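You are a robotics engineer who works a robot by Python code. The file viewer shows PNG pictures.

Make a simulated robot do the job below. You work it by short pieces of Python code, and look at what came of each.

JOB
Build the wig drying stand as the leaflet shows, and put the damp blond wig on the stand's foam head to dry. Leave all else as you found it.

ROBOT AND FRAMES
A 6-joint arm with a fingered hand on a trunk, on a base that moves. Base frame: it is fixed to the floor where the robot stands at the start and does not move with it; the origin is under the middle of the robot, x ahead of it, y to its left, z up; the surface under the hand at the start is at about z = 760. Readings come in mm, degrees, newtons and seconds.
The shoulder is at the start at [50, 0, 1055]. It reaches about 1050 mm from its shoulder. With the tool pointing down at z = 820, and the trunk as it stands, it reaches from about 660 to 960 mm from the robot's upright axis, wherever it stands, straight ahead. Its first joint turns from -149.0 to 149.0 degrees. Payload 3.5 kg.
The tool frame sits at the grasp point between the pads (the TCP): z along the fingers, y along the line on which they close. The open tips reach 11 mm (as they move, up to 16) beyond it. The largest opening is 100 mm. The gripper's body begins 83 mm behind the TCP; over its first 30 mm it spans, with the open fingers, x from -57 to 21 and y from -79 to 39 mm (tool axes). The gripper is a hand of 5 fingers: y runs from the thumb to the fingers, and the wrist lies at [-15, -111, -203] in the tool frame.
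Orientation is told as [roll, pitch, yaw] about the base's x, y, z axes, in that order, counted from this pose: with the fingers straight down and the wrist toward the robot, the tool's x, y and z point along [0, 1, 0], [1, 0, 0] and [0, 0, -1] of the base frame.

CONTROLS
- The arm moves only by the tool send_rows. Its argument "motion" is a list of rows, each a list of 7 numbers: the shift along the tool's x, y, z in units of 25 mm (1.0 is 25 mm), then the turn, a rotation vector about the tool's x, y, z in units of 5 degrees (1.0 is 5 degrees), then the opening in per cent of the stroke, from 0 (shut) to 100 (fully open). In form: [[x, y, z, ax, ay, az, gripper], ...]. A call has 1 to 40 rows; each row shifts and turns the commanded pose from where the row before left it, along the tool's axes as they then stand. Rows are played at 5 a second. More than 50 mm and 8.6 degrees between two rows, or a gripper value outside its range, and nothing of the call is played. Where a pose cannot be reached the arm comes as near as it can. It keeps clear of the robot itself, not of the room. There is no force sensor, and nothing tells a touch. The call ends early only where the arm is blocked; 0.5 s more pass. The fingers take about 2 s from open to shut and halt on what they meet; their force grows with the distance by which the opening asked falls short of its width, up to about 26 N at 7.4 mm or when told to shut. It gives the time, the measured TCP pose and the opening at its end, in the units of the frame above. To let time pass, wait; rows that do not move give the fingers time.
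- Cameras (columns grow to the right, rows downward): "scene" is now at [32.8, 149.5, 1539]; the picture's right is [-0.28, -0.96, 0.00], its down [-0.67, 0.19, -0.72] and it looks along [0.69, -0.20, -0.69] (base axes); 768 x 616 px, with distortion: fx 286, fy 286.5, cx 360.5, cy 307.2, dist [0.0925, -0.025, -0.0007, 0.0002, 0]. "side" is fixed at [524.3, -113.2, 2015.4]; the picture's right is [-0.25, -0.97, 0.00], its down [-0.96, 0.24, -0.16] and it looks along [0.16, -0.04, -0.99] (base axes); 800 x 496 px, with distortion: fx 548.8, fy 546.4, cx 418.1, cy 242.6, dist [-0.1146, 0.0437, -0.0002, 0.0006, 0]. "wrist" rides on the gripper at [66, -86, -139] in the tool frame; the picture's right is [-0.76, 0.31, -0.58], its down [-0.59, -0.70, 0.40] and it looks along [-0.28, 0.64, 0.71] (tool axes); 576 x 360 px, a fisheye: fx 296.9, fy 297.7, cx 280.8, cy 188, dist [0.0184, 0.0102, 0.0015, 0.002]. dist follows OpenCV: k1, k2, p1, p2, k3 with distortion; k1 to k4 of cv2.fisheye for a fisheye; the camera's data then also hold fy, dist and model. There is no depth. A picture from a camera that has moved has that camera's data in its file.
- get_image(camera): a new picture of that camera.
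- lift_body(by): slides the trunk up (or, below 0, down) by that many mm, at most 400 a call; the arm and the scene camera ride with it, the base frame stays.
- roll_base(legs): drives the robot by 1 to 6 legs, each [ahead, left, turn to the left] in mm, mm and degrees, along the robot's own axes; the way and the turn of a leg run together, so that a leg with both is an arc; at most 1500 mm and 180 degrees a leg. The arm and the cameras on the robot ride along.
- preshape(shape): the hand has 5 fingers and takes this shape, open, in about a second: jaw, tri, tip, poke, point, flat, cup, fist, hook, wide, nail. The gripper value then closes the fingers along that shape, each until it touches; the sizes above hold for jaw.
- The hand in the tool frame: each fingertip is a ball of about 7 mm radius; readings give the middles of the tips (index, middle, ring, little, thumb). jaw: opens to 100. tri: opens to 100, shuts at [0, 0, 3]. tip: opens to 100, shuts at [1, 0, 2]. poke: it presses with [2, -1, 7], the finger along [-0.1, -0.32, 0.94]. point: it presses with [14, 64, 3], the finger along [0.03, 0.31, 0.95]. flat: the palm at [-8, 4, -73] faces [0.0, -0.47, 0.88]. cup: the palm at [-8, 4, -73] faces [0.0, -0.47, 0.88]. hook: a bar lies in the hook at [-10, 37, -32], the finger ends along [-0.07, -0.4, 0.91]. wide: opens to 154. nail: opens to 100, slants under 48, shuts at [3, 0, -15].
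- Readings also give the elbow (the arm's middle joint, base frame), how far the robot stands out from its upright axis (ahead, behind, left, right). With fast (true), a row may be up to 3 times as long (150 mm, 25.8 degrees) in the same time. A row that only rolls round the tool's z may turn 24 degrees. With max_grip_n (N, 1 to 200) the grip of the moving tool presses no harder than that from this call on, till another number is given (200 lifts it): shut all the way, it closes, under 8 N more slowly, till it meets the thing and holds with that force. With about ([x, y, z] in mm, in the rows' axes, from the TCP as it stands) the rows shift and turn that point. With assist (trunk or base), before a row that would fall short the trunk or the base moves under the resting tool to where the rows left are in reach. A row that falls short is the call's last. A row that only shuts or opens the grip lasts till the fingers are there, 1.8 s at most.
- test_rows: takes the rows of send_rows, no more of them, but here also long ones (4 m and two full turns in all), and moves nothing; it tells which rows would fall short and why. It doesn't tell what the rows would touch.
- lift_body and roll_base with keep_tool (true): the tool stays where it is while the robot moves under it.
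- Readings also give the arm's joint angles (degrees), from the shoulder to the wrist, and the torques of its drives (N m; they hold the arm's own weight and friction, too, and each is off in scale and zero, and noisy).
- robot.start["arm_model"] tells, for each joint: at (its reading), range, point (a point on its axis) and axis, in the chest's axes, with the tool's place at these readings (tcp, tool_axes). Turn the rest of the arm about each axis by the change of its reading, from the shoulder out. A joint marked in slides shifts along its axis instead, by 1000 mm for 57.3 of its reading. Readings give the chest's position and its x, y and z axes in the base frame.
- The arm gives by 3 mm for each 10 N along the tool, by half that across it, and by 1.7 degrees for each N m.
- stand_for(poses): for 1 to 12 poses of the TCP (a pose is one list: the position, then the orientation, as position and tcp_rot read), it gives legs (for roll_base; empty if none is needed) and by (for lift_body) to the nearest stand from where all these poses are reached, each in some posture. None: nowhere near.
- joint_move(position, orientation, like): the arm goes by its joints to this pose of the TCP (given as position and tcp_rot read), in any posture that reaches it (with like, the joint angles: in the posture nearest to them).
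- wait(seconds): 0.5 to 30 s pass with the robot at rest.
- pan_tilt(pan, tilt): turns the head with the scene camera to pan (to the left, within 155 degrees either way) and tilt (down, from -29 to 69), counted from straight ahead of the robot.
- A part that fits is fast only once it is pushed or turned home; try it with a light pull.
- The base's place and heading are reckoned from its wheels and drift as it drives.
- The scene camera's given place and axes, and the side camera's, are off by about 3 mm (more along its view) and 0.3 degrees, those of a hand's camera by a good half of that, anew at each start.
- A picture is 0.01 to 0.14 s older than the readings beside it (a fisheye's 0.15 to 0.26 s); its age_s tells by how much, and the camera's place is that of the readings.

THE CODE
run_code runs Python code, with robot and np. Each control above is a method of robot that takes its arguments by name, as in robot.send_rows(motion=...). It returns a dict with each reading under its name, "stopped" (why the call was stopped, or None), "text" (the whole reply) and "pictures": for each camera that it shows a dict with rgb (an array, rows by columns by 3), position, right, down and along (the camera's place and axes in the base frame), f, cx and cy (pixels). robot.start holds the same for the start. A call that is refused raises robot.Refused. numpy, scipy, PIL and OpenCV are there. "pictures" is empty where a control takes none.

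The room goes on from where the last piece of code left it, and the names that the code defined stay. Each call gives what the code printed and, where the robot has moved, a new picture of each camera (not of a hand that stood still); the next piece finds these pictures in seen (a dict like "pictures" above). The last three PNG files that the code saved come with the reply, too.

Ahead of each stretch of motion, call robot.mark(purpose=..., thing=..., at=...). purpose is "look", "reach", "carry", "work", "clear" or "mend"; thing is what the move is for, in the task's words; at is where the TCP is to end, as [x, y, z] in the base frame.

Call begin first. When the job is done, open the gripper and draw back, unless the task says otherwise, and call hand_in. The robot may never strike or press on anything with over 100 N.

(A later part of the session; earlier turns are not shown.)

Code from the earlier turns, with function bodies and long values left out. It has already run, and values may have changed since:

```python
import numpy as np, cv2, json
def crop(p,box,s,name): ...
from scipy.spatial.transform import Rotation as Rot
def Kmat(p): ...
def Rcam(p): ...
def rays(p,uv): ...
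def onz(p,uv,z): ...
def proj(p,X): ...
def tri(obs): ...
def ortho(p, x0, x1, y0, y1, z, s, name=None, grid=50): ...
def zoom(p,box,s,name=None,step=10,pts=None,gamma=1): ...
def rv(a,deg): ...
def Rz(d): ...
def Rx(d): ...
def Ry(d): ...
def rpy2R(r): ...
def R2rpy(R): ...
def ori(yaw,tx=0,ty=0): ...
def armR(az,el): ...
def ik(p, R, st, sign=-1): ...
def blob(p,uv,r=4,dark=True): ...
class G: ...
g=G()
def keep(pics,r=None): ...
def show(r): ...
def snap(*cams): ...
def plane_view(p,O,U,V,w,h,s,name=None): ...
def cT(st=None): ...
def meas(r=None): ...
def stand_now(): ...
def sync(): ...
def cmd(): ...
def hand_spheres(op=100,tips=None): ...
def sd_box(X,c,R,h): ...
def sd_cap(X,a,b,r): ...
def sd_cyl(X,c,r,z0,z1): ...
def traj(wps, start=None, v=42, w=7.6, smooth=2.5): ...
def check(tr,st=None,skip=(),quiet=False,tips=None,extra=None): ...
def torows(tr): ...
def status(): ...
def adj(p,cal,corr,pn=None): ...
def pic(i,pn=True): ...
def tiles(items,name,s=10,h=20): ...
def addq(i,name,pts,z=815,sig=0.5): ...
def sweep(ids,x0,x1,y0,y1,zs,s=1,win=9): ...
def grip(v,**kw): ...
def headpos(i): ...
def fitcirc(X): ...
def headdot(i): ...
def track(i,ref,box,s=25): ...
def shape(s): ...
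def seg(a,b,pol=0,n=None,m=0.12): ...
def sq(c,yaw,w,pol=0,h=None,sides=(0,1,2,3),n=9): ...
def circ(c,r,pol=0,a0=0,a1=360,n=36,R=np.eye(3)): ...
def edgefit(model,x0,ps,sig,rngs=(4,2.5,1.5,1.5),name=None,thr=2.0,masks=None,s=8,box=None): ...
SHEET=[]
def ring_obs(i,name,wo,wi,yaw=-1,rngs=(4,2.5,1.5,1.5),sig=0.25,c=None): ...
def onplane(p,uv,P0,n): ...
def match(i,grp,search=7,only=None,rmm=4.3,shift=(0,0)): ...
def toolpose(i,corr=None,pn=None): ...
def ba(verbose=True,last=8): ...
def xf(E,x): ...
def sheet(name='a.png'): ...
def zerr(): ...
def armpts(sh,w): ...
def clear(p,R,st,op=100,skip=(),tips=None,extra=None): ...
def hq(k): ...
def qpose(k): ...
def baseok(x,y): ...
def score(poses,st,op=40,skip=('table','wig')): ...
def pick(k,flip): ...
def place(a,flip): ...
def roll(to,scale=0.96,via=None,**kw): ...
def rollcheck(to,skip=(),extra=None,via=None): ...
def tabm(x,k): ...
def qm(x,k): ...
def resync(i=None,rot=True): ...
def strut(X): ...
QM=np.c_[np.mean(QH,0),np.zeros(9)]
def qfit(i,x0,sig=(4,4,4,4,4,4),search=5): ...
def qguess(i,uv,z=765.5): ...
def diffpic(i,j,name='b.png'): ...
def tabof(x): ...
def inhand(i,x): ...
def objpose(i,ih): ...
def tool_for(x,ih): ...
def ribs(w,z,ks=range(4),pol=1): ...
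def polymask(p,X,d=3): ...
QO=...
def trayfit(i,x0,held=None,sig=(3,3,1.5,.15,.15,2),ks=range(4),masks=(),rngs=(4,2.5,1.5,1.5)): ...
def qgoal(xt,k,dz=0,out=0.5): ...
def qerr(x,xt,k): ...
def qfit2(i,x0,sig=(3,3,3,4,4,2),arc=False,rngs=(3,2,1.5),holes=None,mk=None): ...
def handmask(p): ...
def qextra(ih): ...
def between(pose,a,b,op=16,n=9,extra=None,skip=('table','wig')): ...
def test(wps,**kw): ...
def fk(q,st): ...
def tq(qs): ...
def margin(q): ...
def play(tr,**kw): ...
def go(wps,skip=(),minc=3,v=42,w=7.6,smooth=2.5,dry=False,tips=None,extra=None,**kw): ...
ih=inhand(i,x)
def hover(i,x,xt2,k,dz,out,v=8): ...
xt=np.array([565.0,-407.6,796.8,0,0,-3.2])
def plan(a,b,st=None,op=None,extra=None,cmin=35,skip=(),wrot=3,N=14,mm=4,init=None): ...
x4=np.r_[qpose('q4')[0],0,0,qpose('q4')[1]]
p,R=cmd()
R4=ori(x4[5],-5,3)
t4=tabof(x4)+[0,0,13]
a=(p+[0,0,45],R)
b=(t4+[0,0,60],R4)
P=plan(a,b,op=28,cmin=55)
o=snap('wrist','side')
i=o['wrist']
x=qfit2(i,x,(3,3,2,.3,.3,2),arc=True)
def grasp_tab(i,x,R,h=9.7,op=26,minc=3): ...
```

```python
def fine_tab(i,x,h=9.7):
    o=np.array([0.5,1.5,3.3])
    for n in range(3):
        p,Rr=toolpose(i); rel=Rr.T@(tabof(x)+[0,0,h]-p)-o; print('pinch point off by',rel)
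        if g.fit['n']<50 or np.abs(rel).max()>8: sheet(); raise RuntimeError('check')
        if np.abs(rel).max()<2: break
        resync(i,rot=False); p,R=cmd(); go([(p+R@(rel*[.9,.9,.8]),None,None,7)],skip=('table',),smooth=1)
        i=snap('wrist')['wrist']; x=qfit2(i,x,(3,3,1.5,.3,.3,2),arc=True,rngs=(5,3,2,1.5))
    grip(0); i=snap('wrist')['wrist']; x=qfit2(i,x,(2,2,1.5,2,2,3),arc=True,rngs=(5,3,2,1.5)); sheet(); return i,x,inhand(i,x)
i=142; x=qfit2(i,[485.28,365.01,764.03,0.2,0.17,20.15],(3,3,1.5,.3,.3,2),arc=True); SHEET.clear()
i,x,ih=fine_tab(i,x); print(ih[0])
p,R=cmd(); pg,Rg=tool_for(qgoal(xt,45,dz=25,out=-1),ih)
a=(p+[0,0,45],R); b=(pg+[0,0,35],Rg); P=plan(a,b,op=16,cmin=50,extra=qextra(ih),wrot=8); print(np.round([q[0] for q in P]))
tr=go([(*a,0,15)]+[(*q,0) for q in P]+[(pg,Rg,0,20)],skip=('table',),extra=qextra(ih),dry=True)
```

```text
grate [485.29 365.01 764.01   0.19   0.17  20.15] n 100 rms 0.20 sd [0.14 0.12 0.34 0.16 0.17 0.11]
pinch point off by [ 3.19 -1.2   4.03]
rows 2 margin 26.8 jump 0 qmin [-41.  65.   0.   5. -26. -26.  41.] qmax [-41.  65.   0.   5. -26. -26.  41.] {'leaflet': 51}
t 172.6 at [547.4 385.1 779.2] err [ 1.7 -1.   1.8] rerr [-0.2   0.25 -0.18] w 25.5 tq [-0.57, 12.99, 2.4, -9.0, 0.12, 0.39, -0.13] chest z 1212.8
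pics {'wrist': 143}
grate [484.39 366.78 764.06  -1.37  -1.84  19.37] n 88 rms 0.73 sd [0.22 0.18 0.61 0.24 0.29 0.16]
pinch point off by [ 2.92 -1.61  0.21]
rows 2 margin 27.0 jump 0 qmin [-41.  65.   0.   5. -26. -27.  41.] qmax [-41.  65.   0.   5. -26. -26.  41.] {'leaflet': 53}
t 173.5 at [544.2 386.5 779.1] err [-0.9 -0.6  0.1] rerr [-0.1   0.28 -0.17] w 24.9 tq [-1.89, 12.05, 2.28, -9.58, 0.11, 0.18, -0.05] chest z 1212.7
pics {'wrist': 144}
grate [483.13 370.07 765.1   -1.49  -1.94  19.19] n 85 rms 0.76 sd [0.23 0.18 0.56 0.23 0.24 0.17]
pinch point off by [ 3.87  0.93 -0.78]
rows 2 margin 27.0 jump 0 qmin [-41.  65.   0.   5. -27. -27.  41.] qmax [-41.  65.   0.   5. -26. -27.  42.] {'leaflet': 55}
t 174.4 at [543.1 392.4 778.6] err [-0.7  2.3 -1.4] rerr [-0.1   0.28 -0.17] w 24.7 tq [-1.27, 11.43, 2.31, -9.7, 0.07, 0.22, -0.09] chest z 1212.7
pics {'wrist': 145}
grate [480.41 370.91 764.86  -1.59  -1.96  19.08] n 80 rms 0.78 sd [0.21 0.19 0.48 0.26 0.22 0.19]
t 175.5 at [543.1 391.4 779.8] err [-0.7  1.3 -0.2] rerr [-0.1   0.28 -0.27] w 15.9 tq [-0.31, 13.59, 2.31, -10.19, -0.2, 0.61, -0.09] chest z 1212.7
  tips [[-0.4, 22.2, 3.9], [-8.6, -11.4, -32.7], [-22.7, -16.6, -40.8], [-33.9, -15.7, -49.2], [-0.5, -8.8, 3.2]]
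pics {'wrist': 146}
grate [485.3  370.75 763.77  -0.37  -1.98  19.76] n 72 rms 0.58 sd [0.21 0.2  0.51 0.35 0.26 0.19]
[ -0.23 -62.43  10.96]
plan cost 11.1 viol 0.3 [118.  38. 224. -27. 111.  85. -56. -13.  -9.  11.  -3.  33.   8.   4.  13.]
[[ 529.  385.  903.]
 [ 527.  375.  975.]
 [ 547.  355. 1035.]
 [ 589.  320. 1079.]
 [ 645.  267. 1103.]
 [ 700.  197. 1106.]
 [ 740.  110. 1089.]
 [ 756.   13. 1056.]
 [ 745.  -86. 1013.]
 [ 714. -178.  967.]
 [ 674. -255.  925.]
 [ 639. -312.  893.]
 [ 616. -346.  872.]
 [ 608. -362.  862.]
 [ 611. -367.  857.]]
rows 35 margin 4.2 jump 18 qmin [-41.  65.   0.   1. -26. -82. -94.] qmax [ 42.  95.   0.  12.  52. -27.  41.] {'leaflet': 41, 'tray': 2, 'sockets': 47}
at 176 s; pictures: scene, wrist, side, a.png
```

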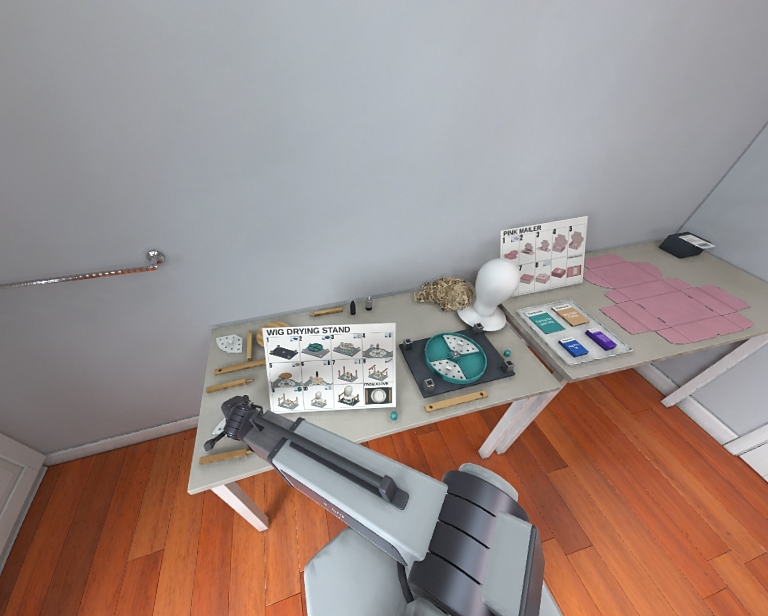

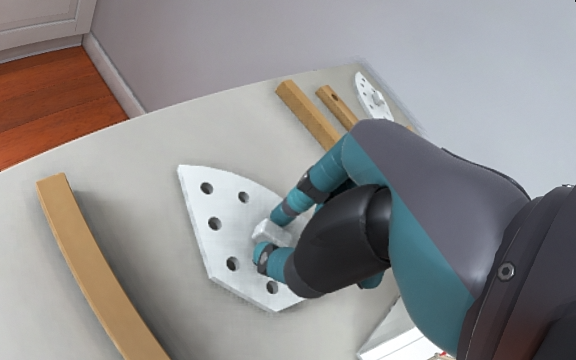

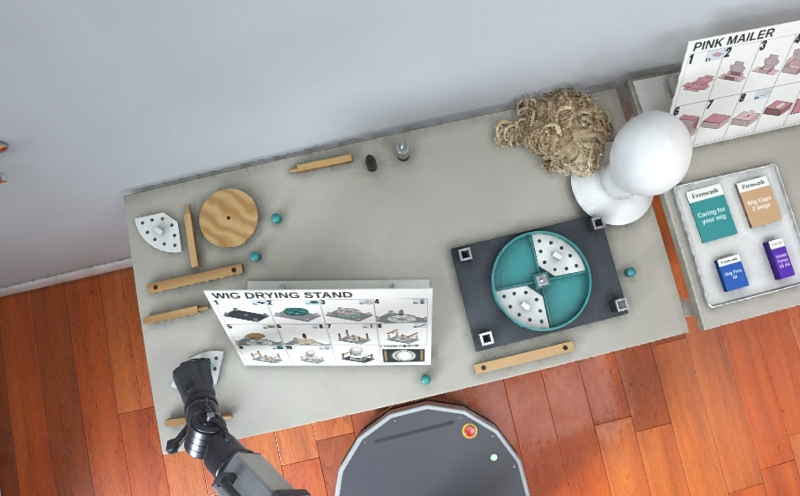

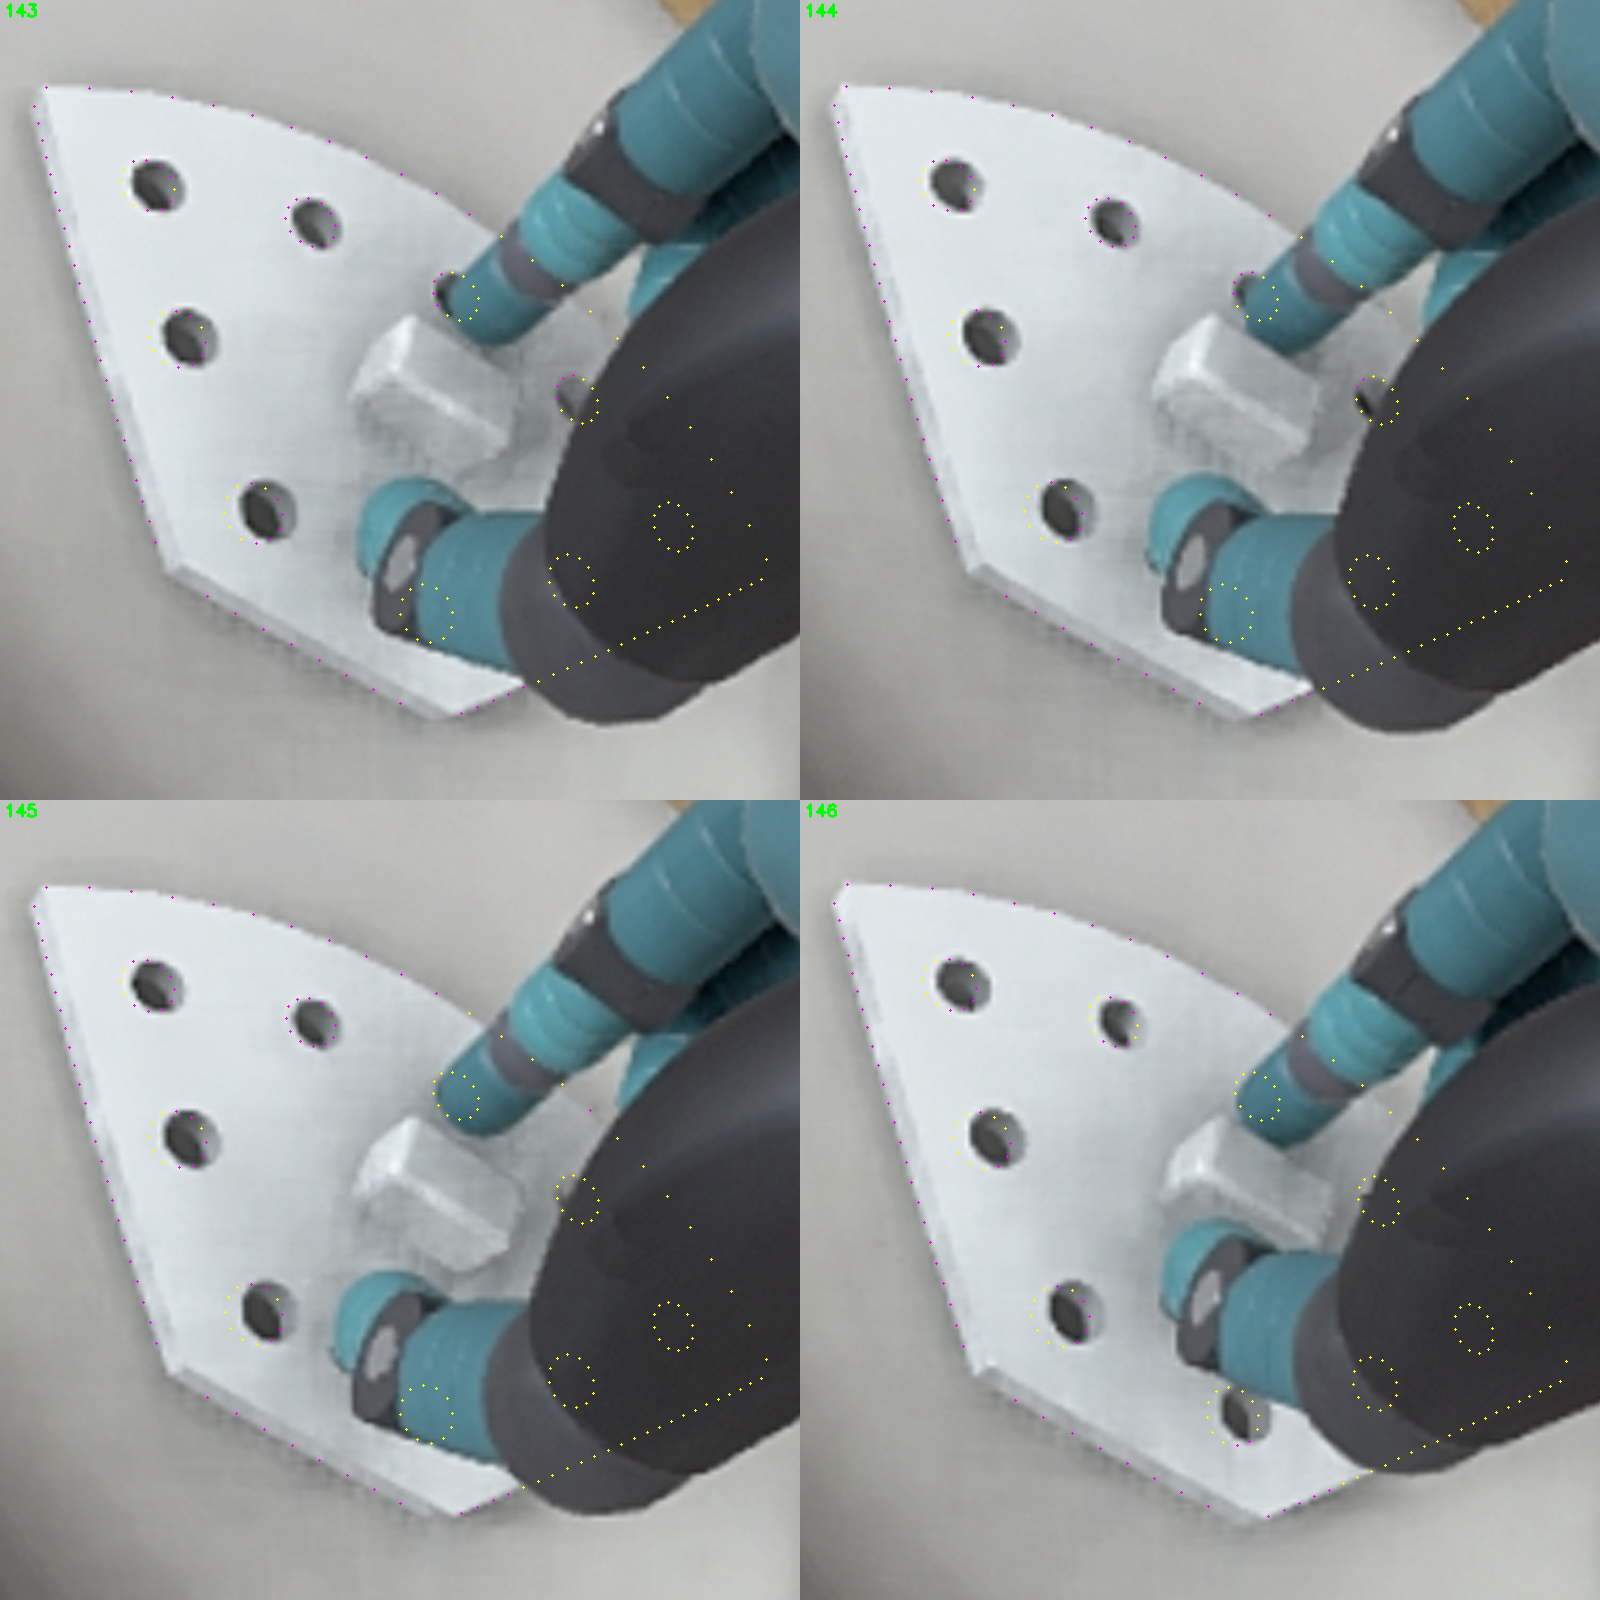

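```python
def qfit2(i,x0,sig=(3,3,3,4,4,2),arc=True,rngs=(3,2,1.5),holes=None,mk=None,th=4.8,near=True):
    p=pic(i); E=[seg(Rz(45)@[104,-2.9,0],Rz(45)@[36,-2.9,0],1,20,.02),seg(Rz(-45)@[36,2.9,0],Rz(-45)@[104,2.9,0],1,20,.02),seg((25.6,20,0),(25.6,-20,0),1,8)]
    if arc: E.append(circ((0,0,0),105.9,1,-42,42,24))
    E=np.vstack(E); W=xf(E,np.array(x0,float)); n=np.cross(W[:,3:6],Rot.from_euler('xyz',x0[3:6],degrees=True).as_matrix()[:,2]); vis=((p['position']-W[:,:3])*n).sum(1)>0
    E[vis,2]=-th
    if not near: E=E[~vis]
    E=np.vstack([E]+[circ(h,4.2,-1,n=16) for h in QM])
    x=edgefit(lambda x,k:xf(E,x),x0,[p],sig,rngs=rngs,box=800,thr=4,masks=None if mk is None else [mk]); print('grate',x,'n',g.fit['n'],'rms %.2f'%g.fit['rms'],'sd',g.fit['sd']); return x
xx=np.array([485.29,365.01,764.01,0,0,20.15])
for j in (142,143,144,145,146):
    xx=np.r_[xx[:3],0,0,xx[5]]; xx=qfit2(j,xx,(4,4,2,.3,.3,2) if j<146 else (4,4,2,2,2,3),rngs=(7,4,2,1.5)); p_,Rr=toolpose(j); print('   ',Rr.T@(tabof(xx)+[0,0,9.7]-p_)-[0.5,1.5,3.3])
SHEET[:]=SHEET[-2:]; sheet()
```

```text
grate [484.88 365.09 764.19   0.08   0.02  20.09] n 124 rms 0.24 sd [0.14 0.11 0.34 0.16 0.16 0.1 ]
    [ 3.36 -1.53  3.66]
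grate [486.67 365.28 765.27   0.11   0.08  20.06] n 117 rms 0.27 sd [0.15 0.12 0.36 0.18 0.17 0.11]
    [ 1.47 -0.04  1.27]
grate [485.48 368.58 766.33   0.01   0.03  19.93] n 117 rms 0.30 sd [0.17 0.12 0.38 0.18 0.17 0.11]
    [2.44 2.58 0.3 ]
grate [482.7  369.26 766.24  -0.05   0.04  19.89] n 108 rms 0.28 sd [0.17 0.12 0.38 0.22 0.17 0.12]
    [-1.82 -0.66 -0.58]
grate [487.01 369.78 765.98  -0.04  -0.05  19.66] n 113 rms 0.28 sd [0.21 0.15 0.44 0.3  0.2  0.16]
    [-2.22  3.8   1.13]
at 176 s; pictures: a.png
```

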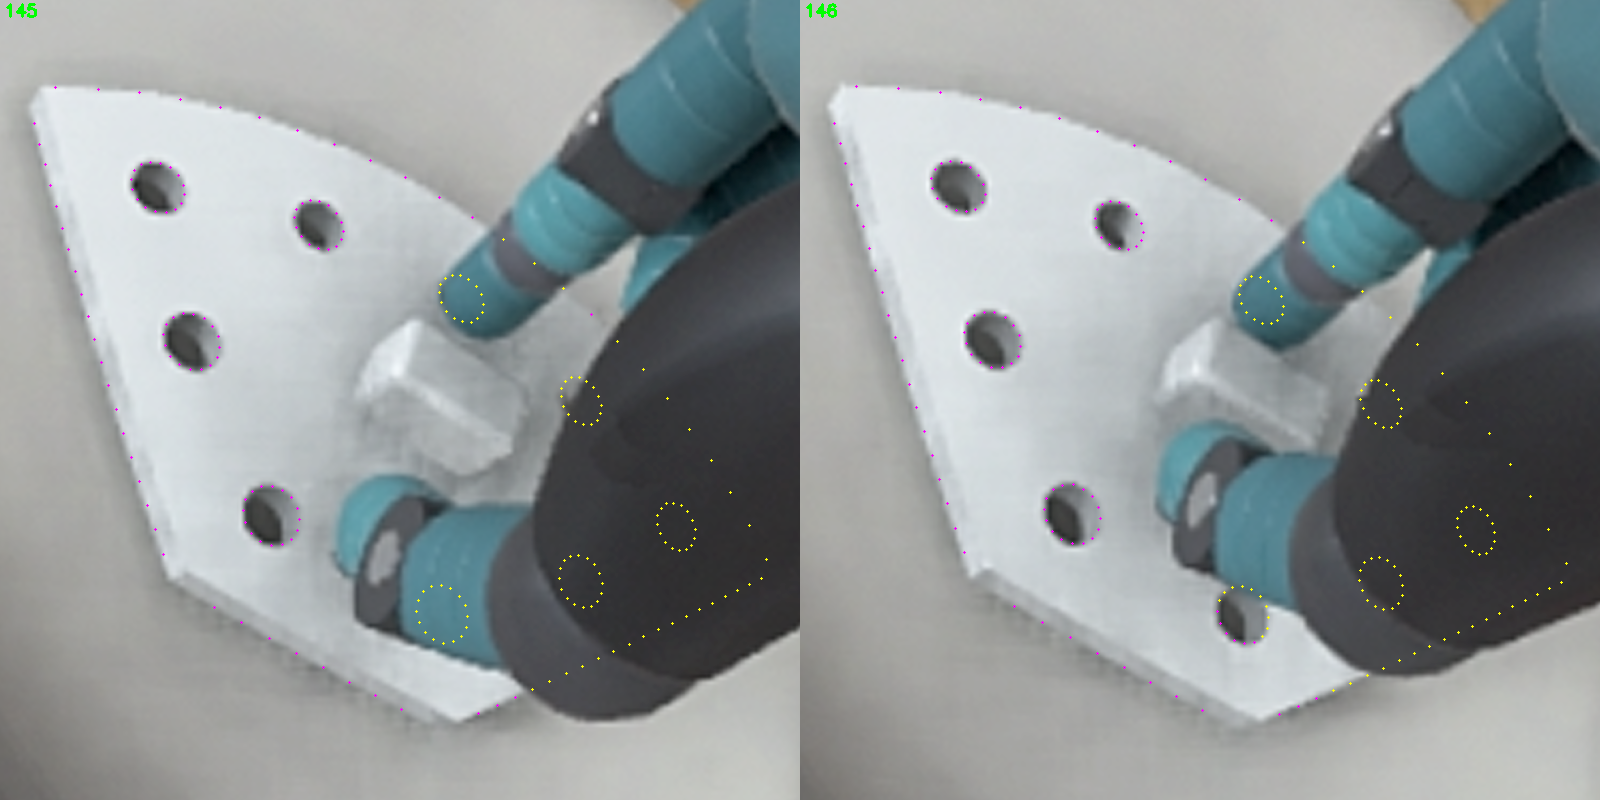

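```python
x=xx; ih=inhand(146,x); resync(146); p,R=cmd()
pg,Rg=tool_for(qgoal(xt,45,dz=27,out=-1),ih)
robot.mark(purpose='carry',thing='third quarter grate',at=[float(v) for v in pg])
go([(p+[0,0,15],R,0,8),(p+[-3,0,50],R,0,20)],skip=('table',),extra=qextra(ih))
i=snap('wrist')['wrist']; x=qfit2(i,objpose(i,ih),(3,3,3,6,6,5),rngs=(7,4,2,1.5)); ih=inhand(i,x); print(ih[0]); sheet()
```

```text
rows 7 margin 24.1 jump 1 qmin [-42.  65.   0.   4. -26. -32.  38.] qmax [-41.  70.   0.   5. -23. -27.  42.] {'leaflet': 48}
t 178.2 at [540.9 391.1 830.2] err [ 0.8 -0.3  0.4] rerr [-0.06 -0.13  0.19] w 6.7 tq [-0.67, 15.79, 2.25, -9.99, -0.09, 0.77, -0.08] chest z 1212.7
pics {'wrist': 147}
grate [482.15 371.22 816.54  -0.4   -0.5   18.96] n 112 rms 0.35 sd [0.2  0.16 0.46 0.34 0.28 0.17]
[  1.17 -62.88   8.49]
at 178 s; pictures: scene, wrist, side, a.png
```

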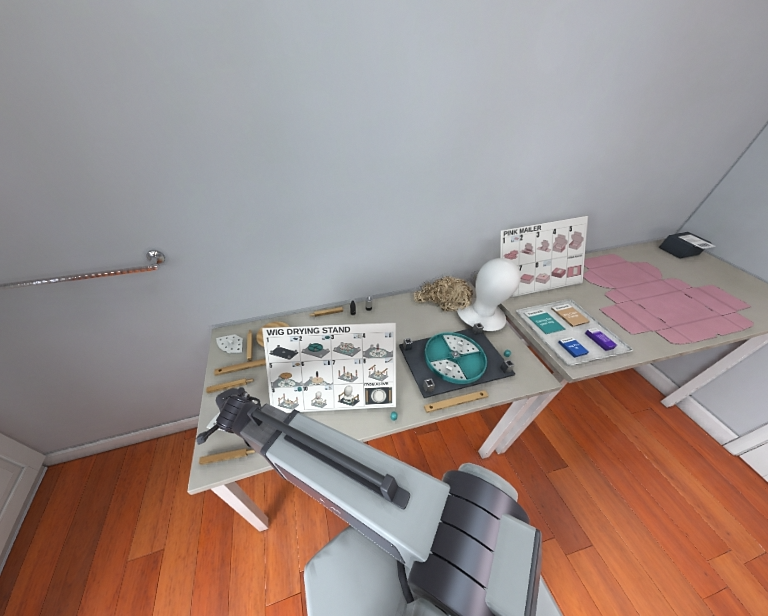

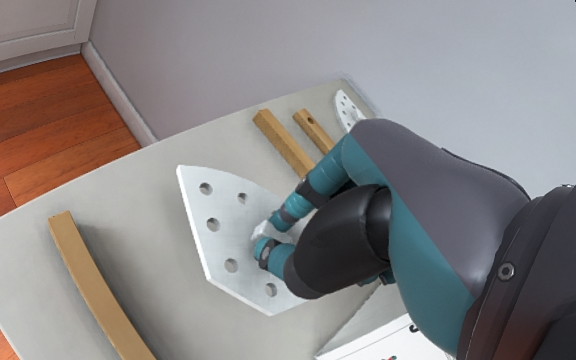

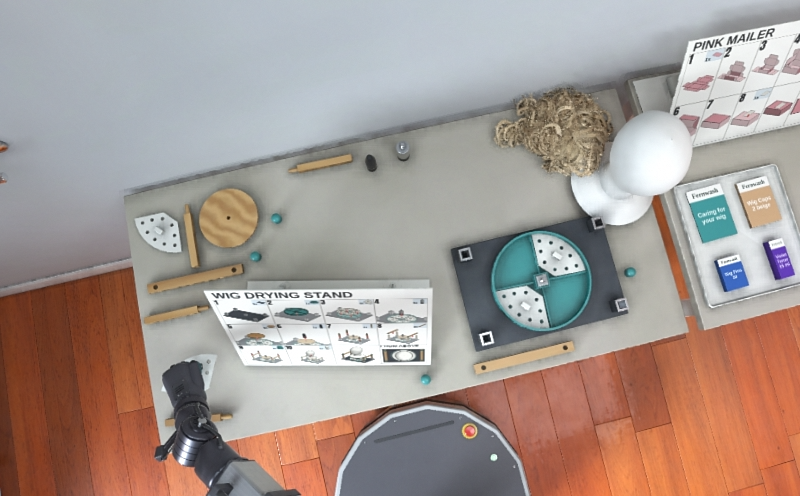

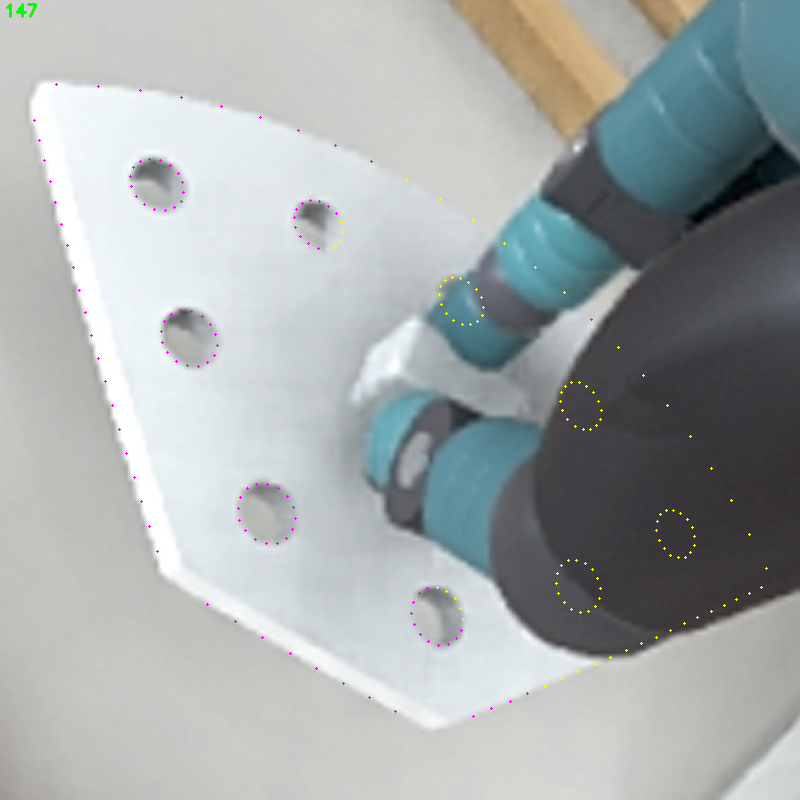

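```python
print(g.last['gripper_width'],g.last['fingertips'])
resync(i); p,R=cmd(); pg,Rg=tool_for(qgoal(xt,45,dz=28,out=-1),ih)
b=(pg+[0,0,35],Rg); P=plan((p,R),b,op=16,cmin=50,extra=qextra(ih),wrot=8,skip=('table',))
go([(*q,0) for q in P]+[(pg,Rg,0,20)],skip=('table',),extra=qextra(ih),minc=2)
i=snap('wrist','side')['wrist']; x=qfit2(i,objpose(i,ih),(2,2,2,3,3,3),rngs=(6,4,2,1.5)); ih=inhand(i,x); print(ih[0])
xt2=trayfit(i,xt,held=x,masks=[qgoal(xt,-45),qgoal(xt,135)],sig=(3,3,2,.15,.15,.3),rngs=(7,4,2.5,1.5)); qerr(x,xt2,45); sheet()
```

```text
6.7 [[0.6, 15.6, 2.5], [-8.7, -14.3, -45.3], [-22.8, -18.5, -56.2], [-31.7, -17.0, -63.4], [0.9, -5.0, 1.5]]
plan cost 8.9 viol 0.1 [ 71. -65. 259. -29.  73.  45. -28.  35. -16. -22.  -0.  -3.   1.   0.  21.]
rows 31 margin 3.6 jump 11 qmin [-41.  71.   0.   1. -22. -78. -96.] qmax [ 42. 104.   0.  13.  43. -32.  35.] {'leaflet': 46, 'struts': 60, 'tray': 6, 'sockets': 52}
t 185.6 at [ 612.2 -366.8  821. ] err [ 1.3  0.4 -3.6] rerr [ 0.11 -0.43  0.08] w 6.8 tq [-0.85, 18.57, 2.37, -8.43, 1.03, -0.2, -0.06] chest z 1214.3
pics {'wrist': 148, 'side': 149}
grate [ 565.9  -409.26  808.06    0.47   -0.71   42.11] n 121 rms 0.39 sd [0.19 0.1  0.35 0.26 0.19 0.14]
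[  0.12 -63.65   7.77]
tray [ 564.8  -408.31  798.18   -0.4    -1.71   -3.01] n 53 rms 0.23 sd [0.15 0.14 0.19 0.23 0.21 0.12]
corner errors (radial, side, up): [[-0.5, -1.3, 24.7], [-0.2, -1.3, 23.6], [-0.3, -1.4, 23.5], [-0.3, -1.2, 24.5]]
at 186 s; pictures: scene, wrist, side, a.png
```

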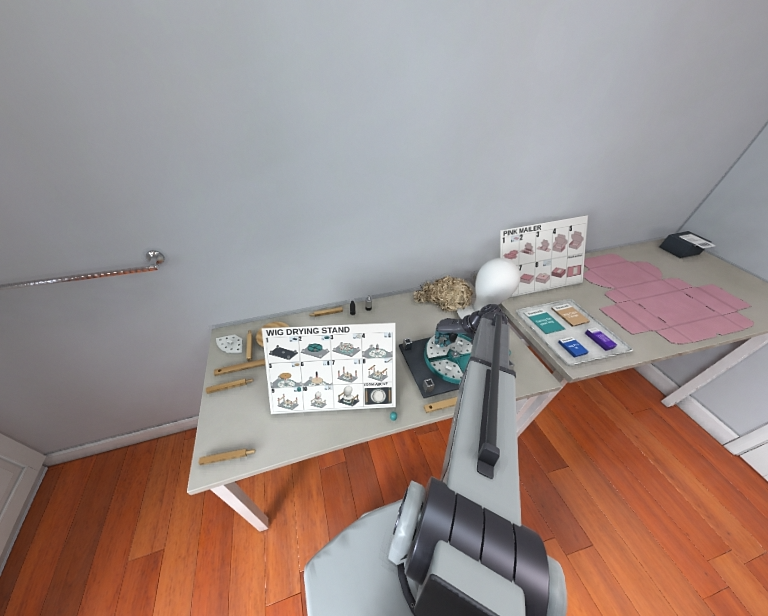

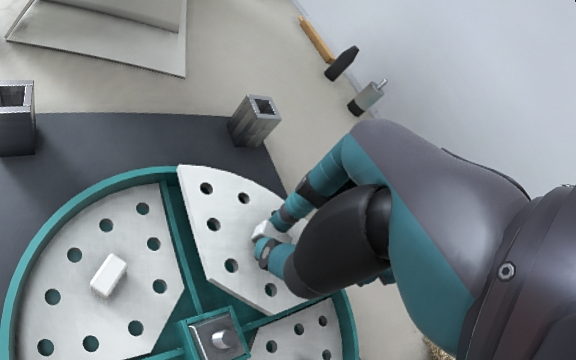

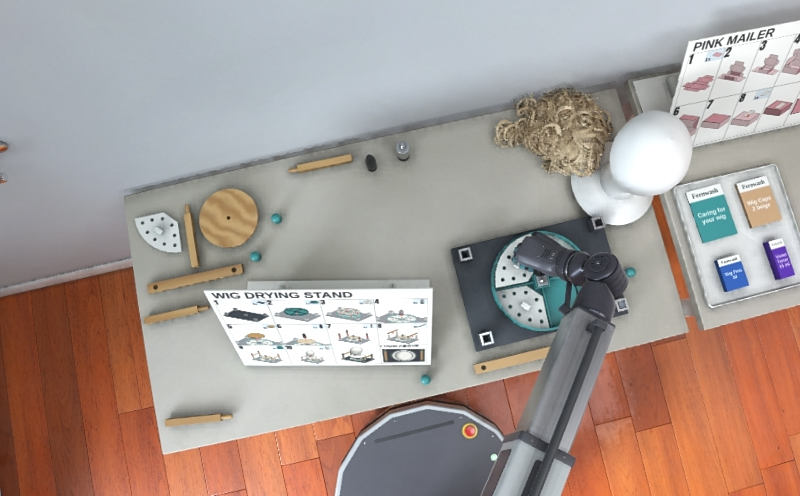

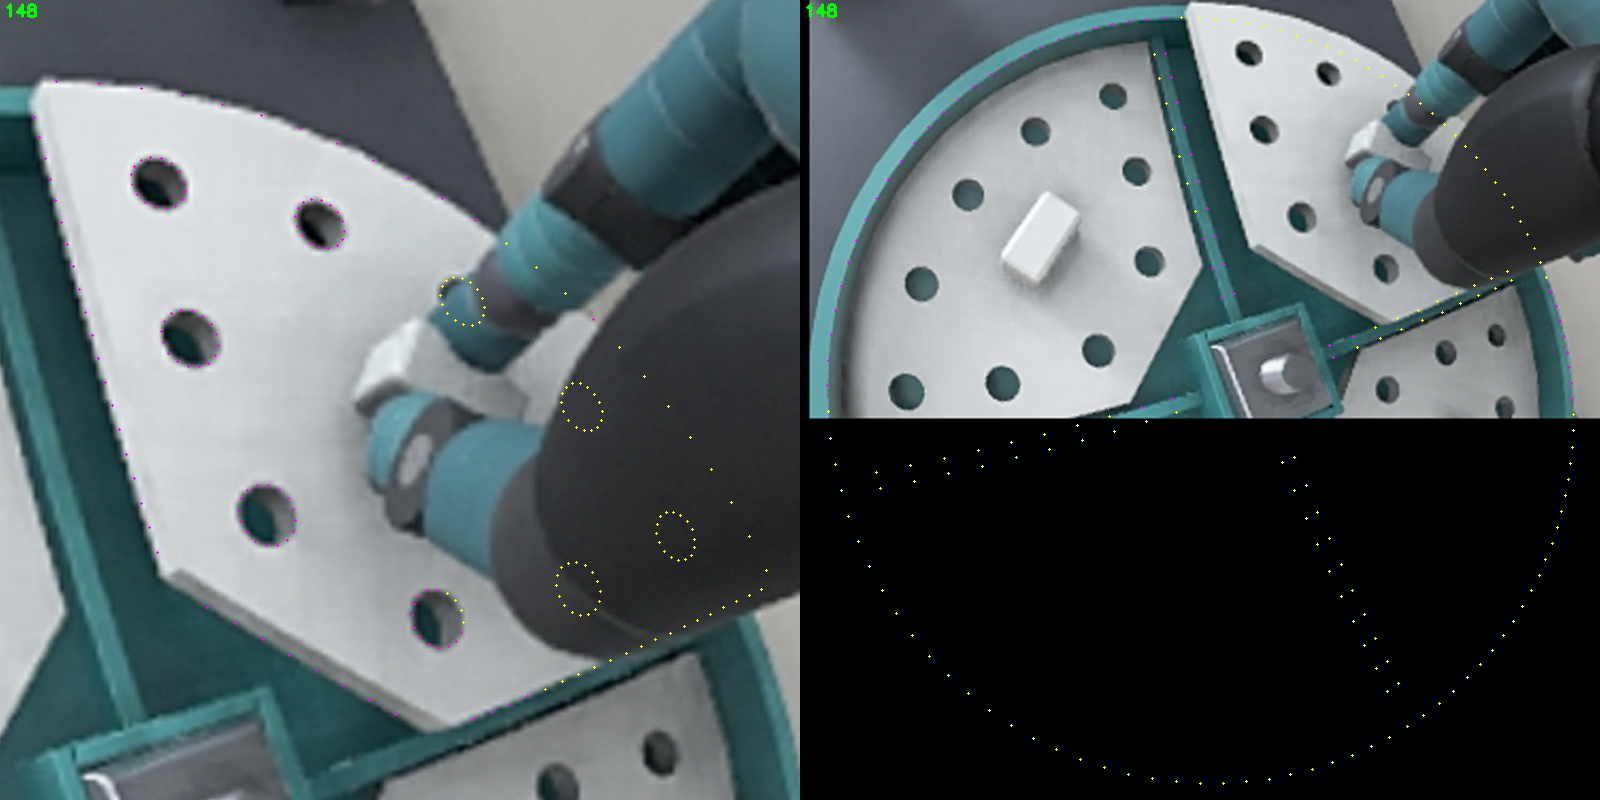

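```python
xq2=qfit2(i,qgoal(xt,135),(2,2,2,2,2,2),arc=False,near=False,mk=handmask(pic(i))|polymask(pic(i),xf(QO,x)[:,:3],3)); SHEET.clear()
xt2=trayfit(i,xt,held=x,masks=[qgoal(xt,-45),qgoal(xt,135)],sig=(3,3,2,.01,.01,.3),rngs=(7,4,2.5,1.5)); qerr(x,xt2,45); SHEET.clear()
i,x=hover(i,x,xt2,45,9,-0.7)
xt2=trayfit(i,xt2,held=x,masks=[qgoal(xt,-45),qgoal(xt,135)],sig=(3,3,2,.01,.01,.3),rngs=(6,4,2.5,1.5)); qerr(x,xt2,45); sheet()
```

```text
grate [ 564.05 -407.55  783.57   -0.08   -0.54  131.45] n 174 rms 0.25 sd [0.05 0.05 0.35 0.2  0.28 0.04]
tray [ 565.47 -408.42  796.89    0.      0.     -3.04] n 54 rms 0.18 sd [0.07 0.08 0.11 0.01 0.01 0.09]
corner errors (radial, side, up): [[-1.0, -0.7, 26.0], [-0.5, -0.7, 24.8], [-0.7, -0.8, 24.8], [-0.8, -0.6, 25.8]]
rows 4 margin 19.5 jump 1 qmin [ 42.  72.   0.  13.  43. -77. -97.] qmax [ 42.  73.   0.  13.  43. -75. -96.] {'tray': -4}
Traceback (most recent call last):
  File "code94", line 3, in <module>
    i,x=hover(i,x,xt2,45,9,-0.7)
        ~~~~~^^^^^^^^^^^^^^^^^^^
  File "code84", line 4, in hover
    go([((p+pg)/2*[0,0,1]+pg*[1,1,0],Rg,0,v),(pg,Rg,0,v)],skip=('table',),smooth=1.5)
    ~~^^^^^^^^^^^^^^^^^^^^^^^^^^^^^^^^^^^^^^^^^^^^^^^^^^^^^^^^^^^^^^^^^^^^^^^^^^^^^^^
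  File "code82", line 15, in go
    assert m>0.3 and j<30,'reach'; assert min(cl.values())>minc,'clearance'
                                          ^^^^^^^^^^^^^^^^^^^^^
AssertionError: clearance
at 186 s; pictures: none, as the robot has not moved
```

```python
def hover(i,x,xt2,k,dz,out,v=8):
    resync(i); ih=inhand(i,x); pg,Rg=tool_for(qgoal(xt2,k,dz=dz,out=out),ih); p,R=cmd()
    go([((p+pg)/2*[0,0,1]+pg*[1,1,0],Rg,0,v),(pg,Rg,0,v)],skip=('table','tray'),smooth=1.5)
    i=snap('wrist')['wrist']; x=qfit2(i,objpose(i,ih),(2,2,2,3,3,3),rngs=(4,2,1.5),near=False); return i,x
i,x=hover(i,x,xt2,45,9,-0.7)
xt2=trayfit(i,xt2,held=x,masks=[qgoal(xt,-45),qgoal(xt,135)],sig=(3,3,2,.01,.01,.3),rngs=(6,4,2.5,1.5)); e=qerr(x,xt2,45)
if np.abs(e[:,:2]).max()<2.5 and g.fit['rms']<0.4:
    SHEET.clear(); i,x=hover(i,x,xt2,45,-1.0,0.4,v=5)
    xt2=trayfit(i,xt2,held=x,masks=[qgoal(xt,-45),qgoal(xt,135)],sig=(3,3,2,.01,.01,.3),rngs=(6,4,2.5,1.5)); e=qerr(x,xt2,45)
sheet()
```

```text
rows 4 margin 19.5 jump 1 qmin [ 42.  72.   0.  13.  43. -77. -97.] qmax [ 42.  73.   0.  13.  43. -75. -96.] {}
t 186.7 at [ 610.3 -365.3  803.8] err [-1.1  1.1 -0.9] rerr [0.13 0.09 0.14] w 6.8 tq [-0.6, 19.1, 2.26, -9.17, 0.98, -0.18, -0.11] chest z 1214.3
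pics {'wrist': 150}
grate [ 564.18 -406.97  790.54    0.08   -0.09   42.09] n 92 rms 0.26 sd [0.19 0.1  0.34 0.25 0.19 0.15]
tray [ 564.2  -408.43  796.98   -0.     -0.     -2.21] n 59 rms 0.63 sd [0.15 0.17 0.19 0.01 0.01 0.14]
corner errors (radial, side, up): [[1.4, 0.1, 7.1], [-0.4, 0.2, 6.9], [0.5, 0.8, 6.9], [0.5, -0.2, 7.0]]
at 187 s; pictures: scene, wrist, side, a.png
```

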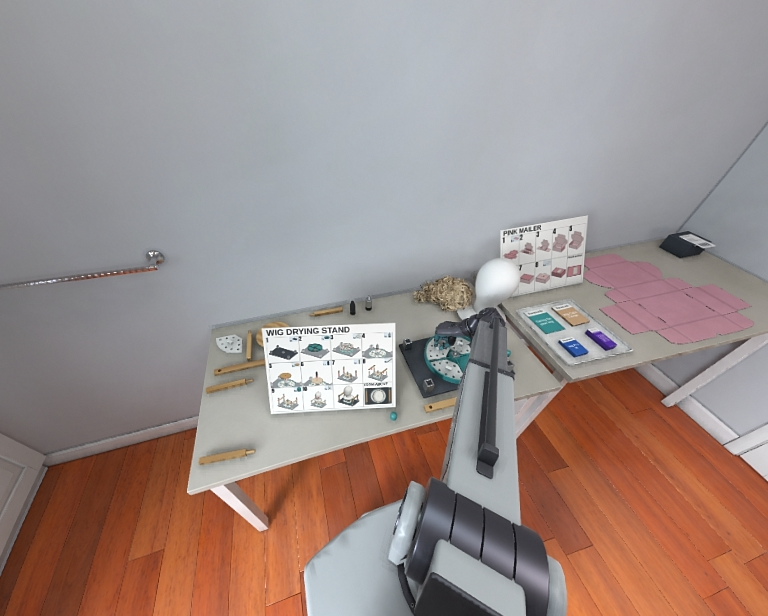

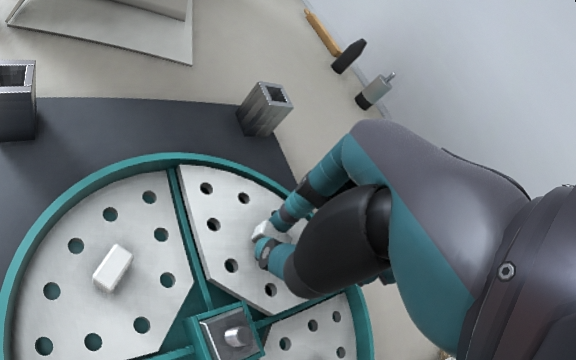

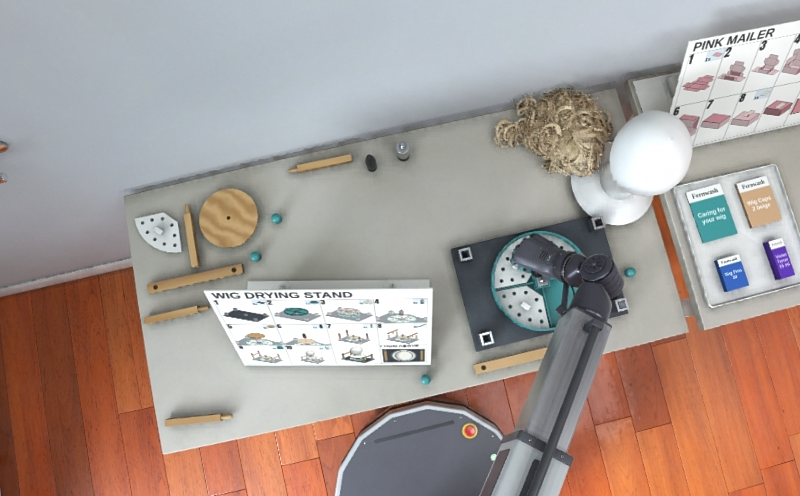

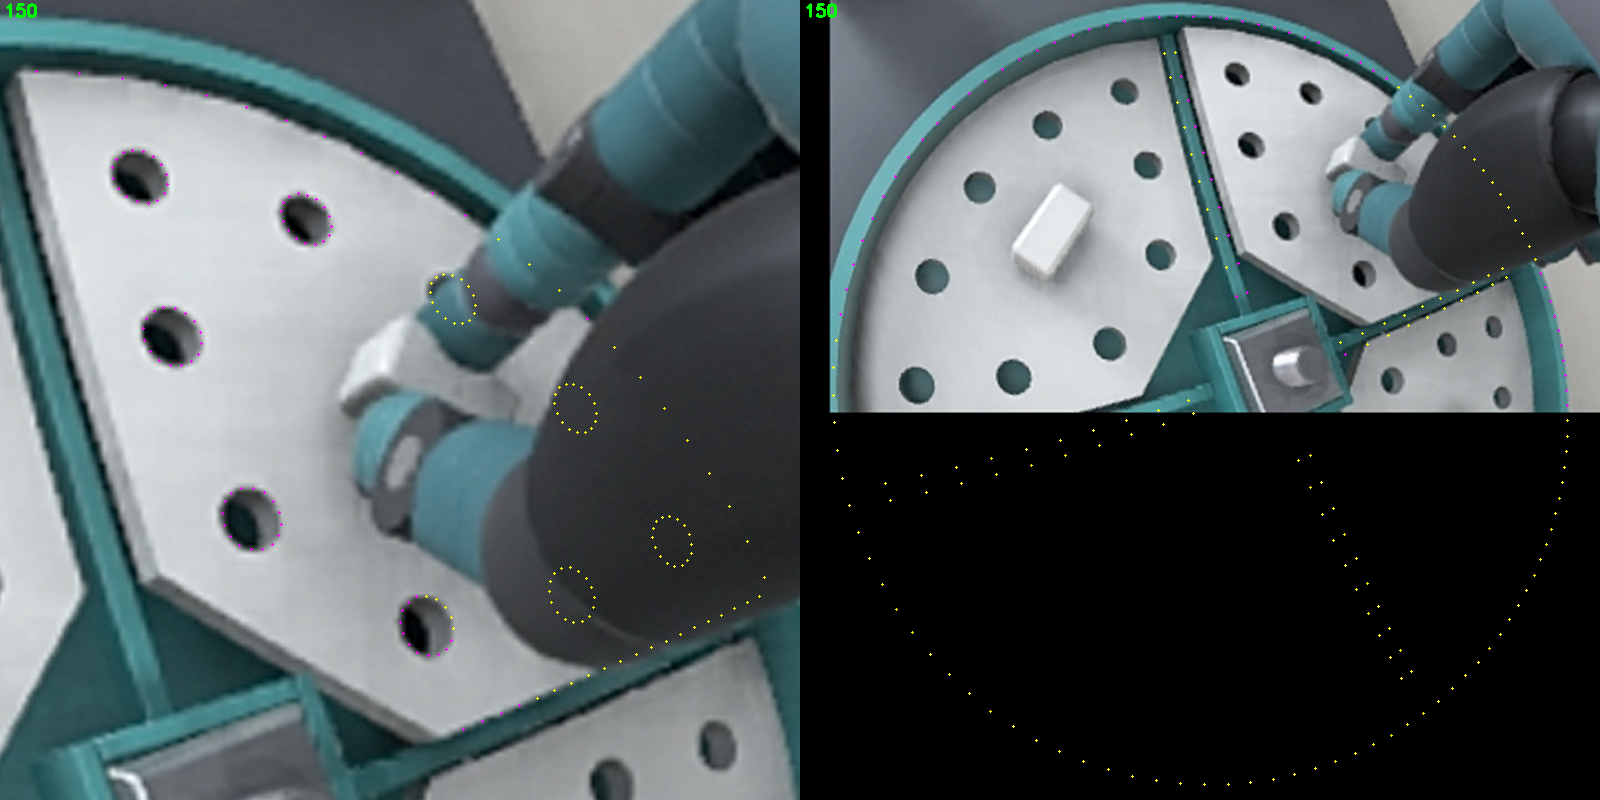

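```python
def tray_from_q2(i,held=None):
    mk=handmask(pic(i))
    if held is not None: mk=mk|polymask(pic(i),xf(QO,held)[:,:3],3)
    q=qfit2(i,[564.05,-407.55,783.57,0,0,131.45],(3,3,2,.05,.05,.5),arc=False,near=False,mk=mk,rngs=(6,3,2,1.5))
    return np.array([q[0]+1.42,q[1]-0.87,q[2]+13.3,0,0,q[5]-131.45-3.04])
xt2=tray_from_q2(i,x); print(xt2); e=qerr(x,xt2,45); SHEET.clear()
assert np.abs(e[:,:2]).max()<3
i,x=hover(i,x,xt2,45,-1.0,0.3,v=5)
xt2=tray_from_q2(i,x); e=qerr(x,xt2,45); sheet()
```

```text
grate [ 563.26 -405.51  781.18   -0.     -0.01  131.54] n 174 rms 0.29 sd [0.05 0.04 0.12 0.05 0.05 0.04]
[ 564.68 -406.38  794.48    0.      0.     -2.95]
corner errors (radial, side, up): [[-1.3, -0.0, 9.6], [-1.2, -0.0, 9.4], [-1.3, -0.1, 9.4], [-1.3, -0.0, 9.5]]
rows 4 margin 21.5 jump 0 qmin [ 42.  71.   0.  13.  43. -75. -97.] qmax [ 42.  72.   0.  13.  43. -75. -97.] {}
t 187.9 at [ 610.1 -366.1  796.7] err [-1.  -1.6  3.4] rerr [ 0.05 -0.08  0.04] w 6.3 tq [-0.22, 15.6, 2.32, -7.03, 0.43, 0.15, -0.19] chest z 1214.4
pics {'wrist': 151}
grate [ 565.42 -406.41  783.29    0.28   -0.21   42.08] n 91 rms 0.19 sd [0.19 0.1  0.33 0.24 0.18 0.14]
grate [ 564.03 -406.52  783.28   -0.03   -0.02  131.42] n 168 rms 0.32 sd [0.04 0.04 0.12 0.06 0.06 0.04]
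corner errors (radial, side, up): [[-0.1, 0.9, 0.7], [0.3, 1.0, -0.1], [0.1, 0.8, 0.1], [0.1, 1.0, 0.4]]
at 188 s; pictures: scene, wrist, side, a.png
```

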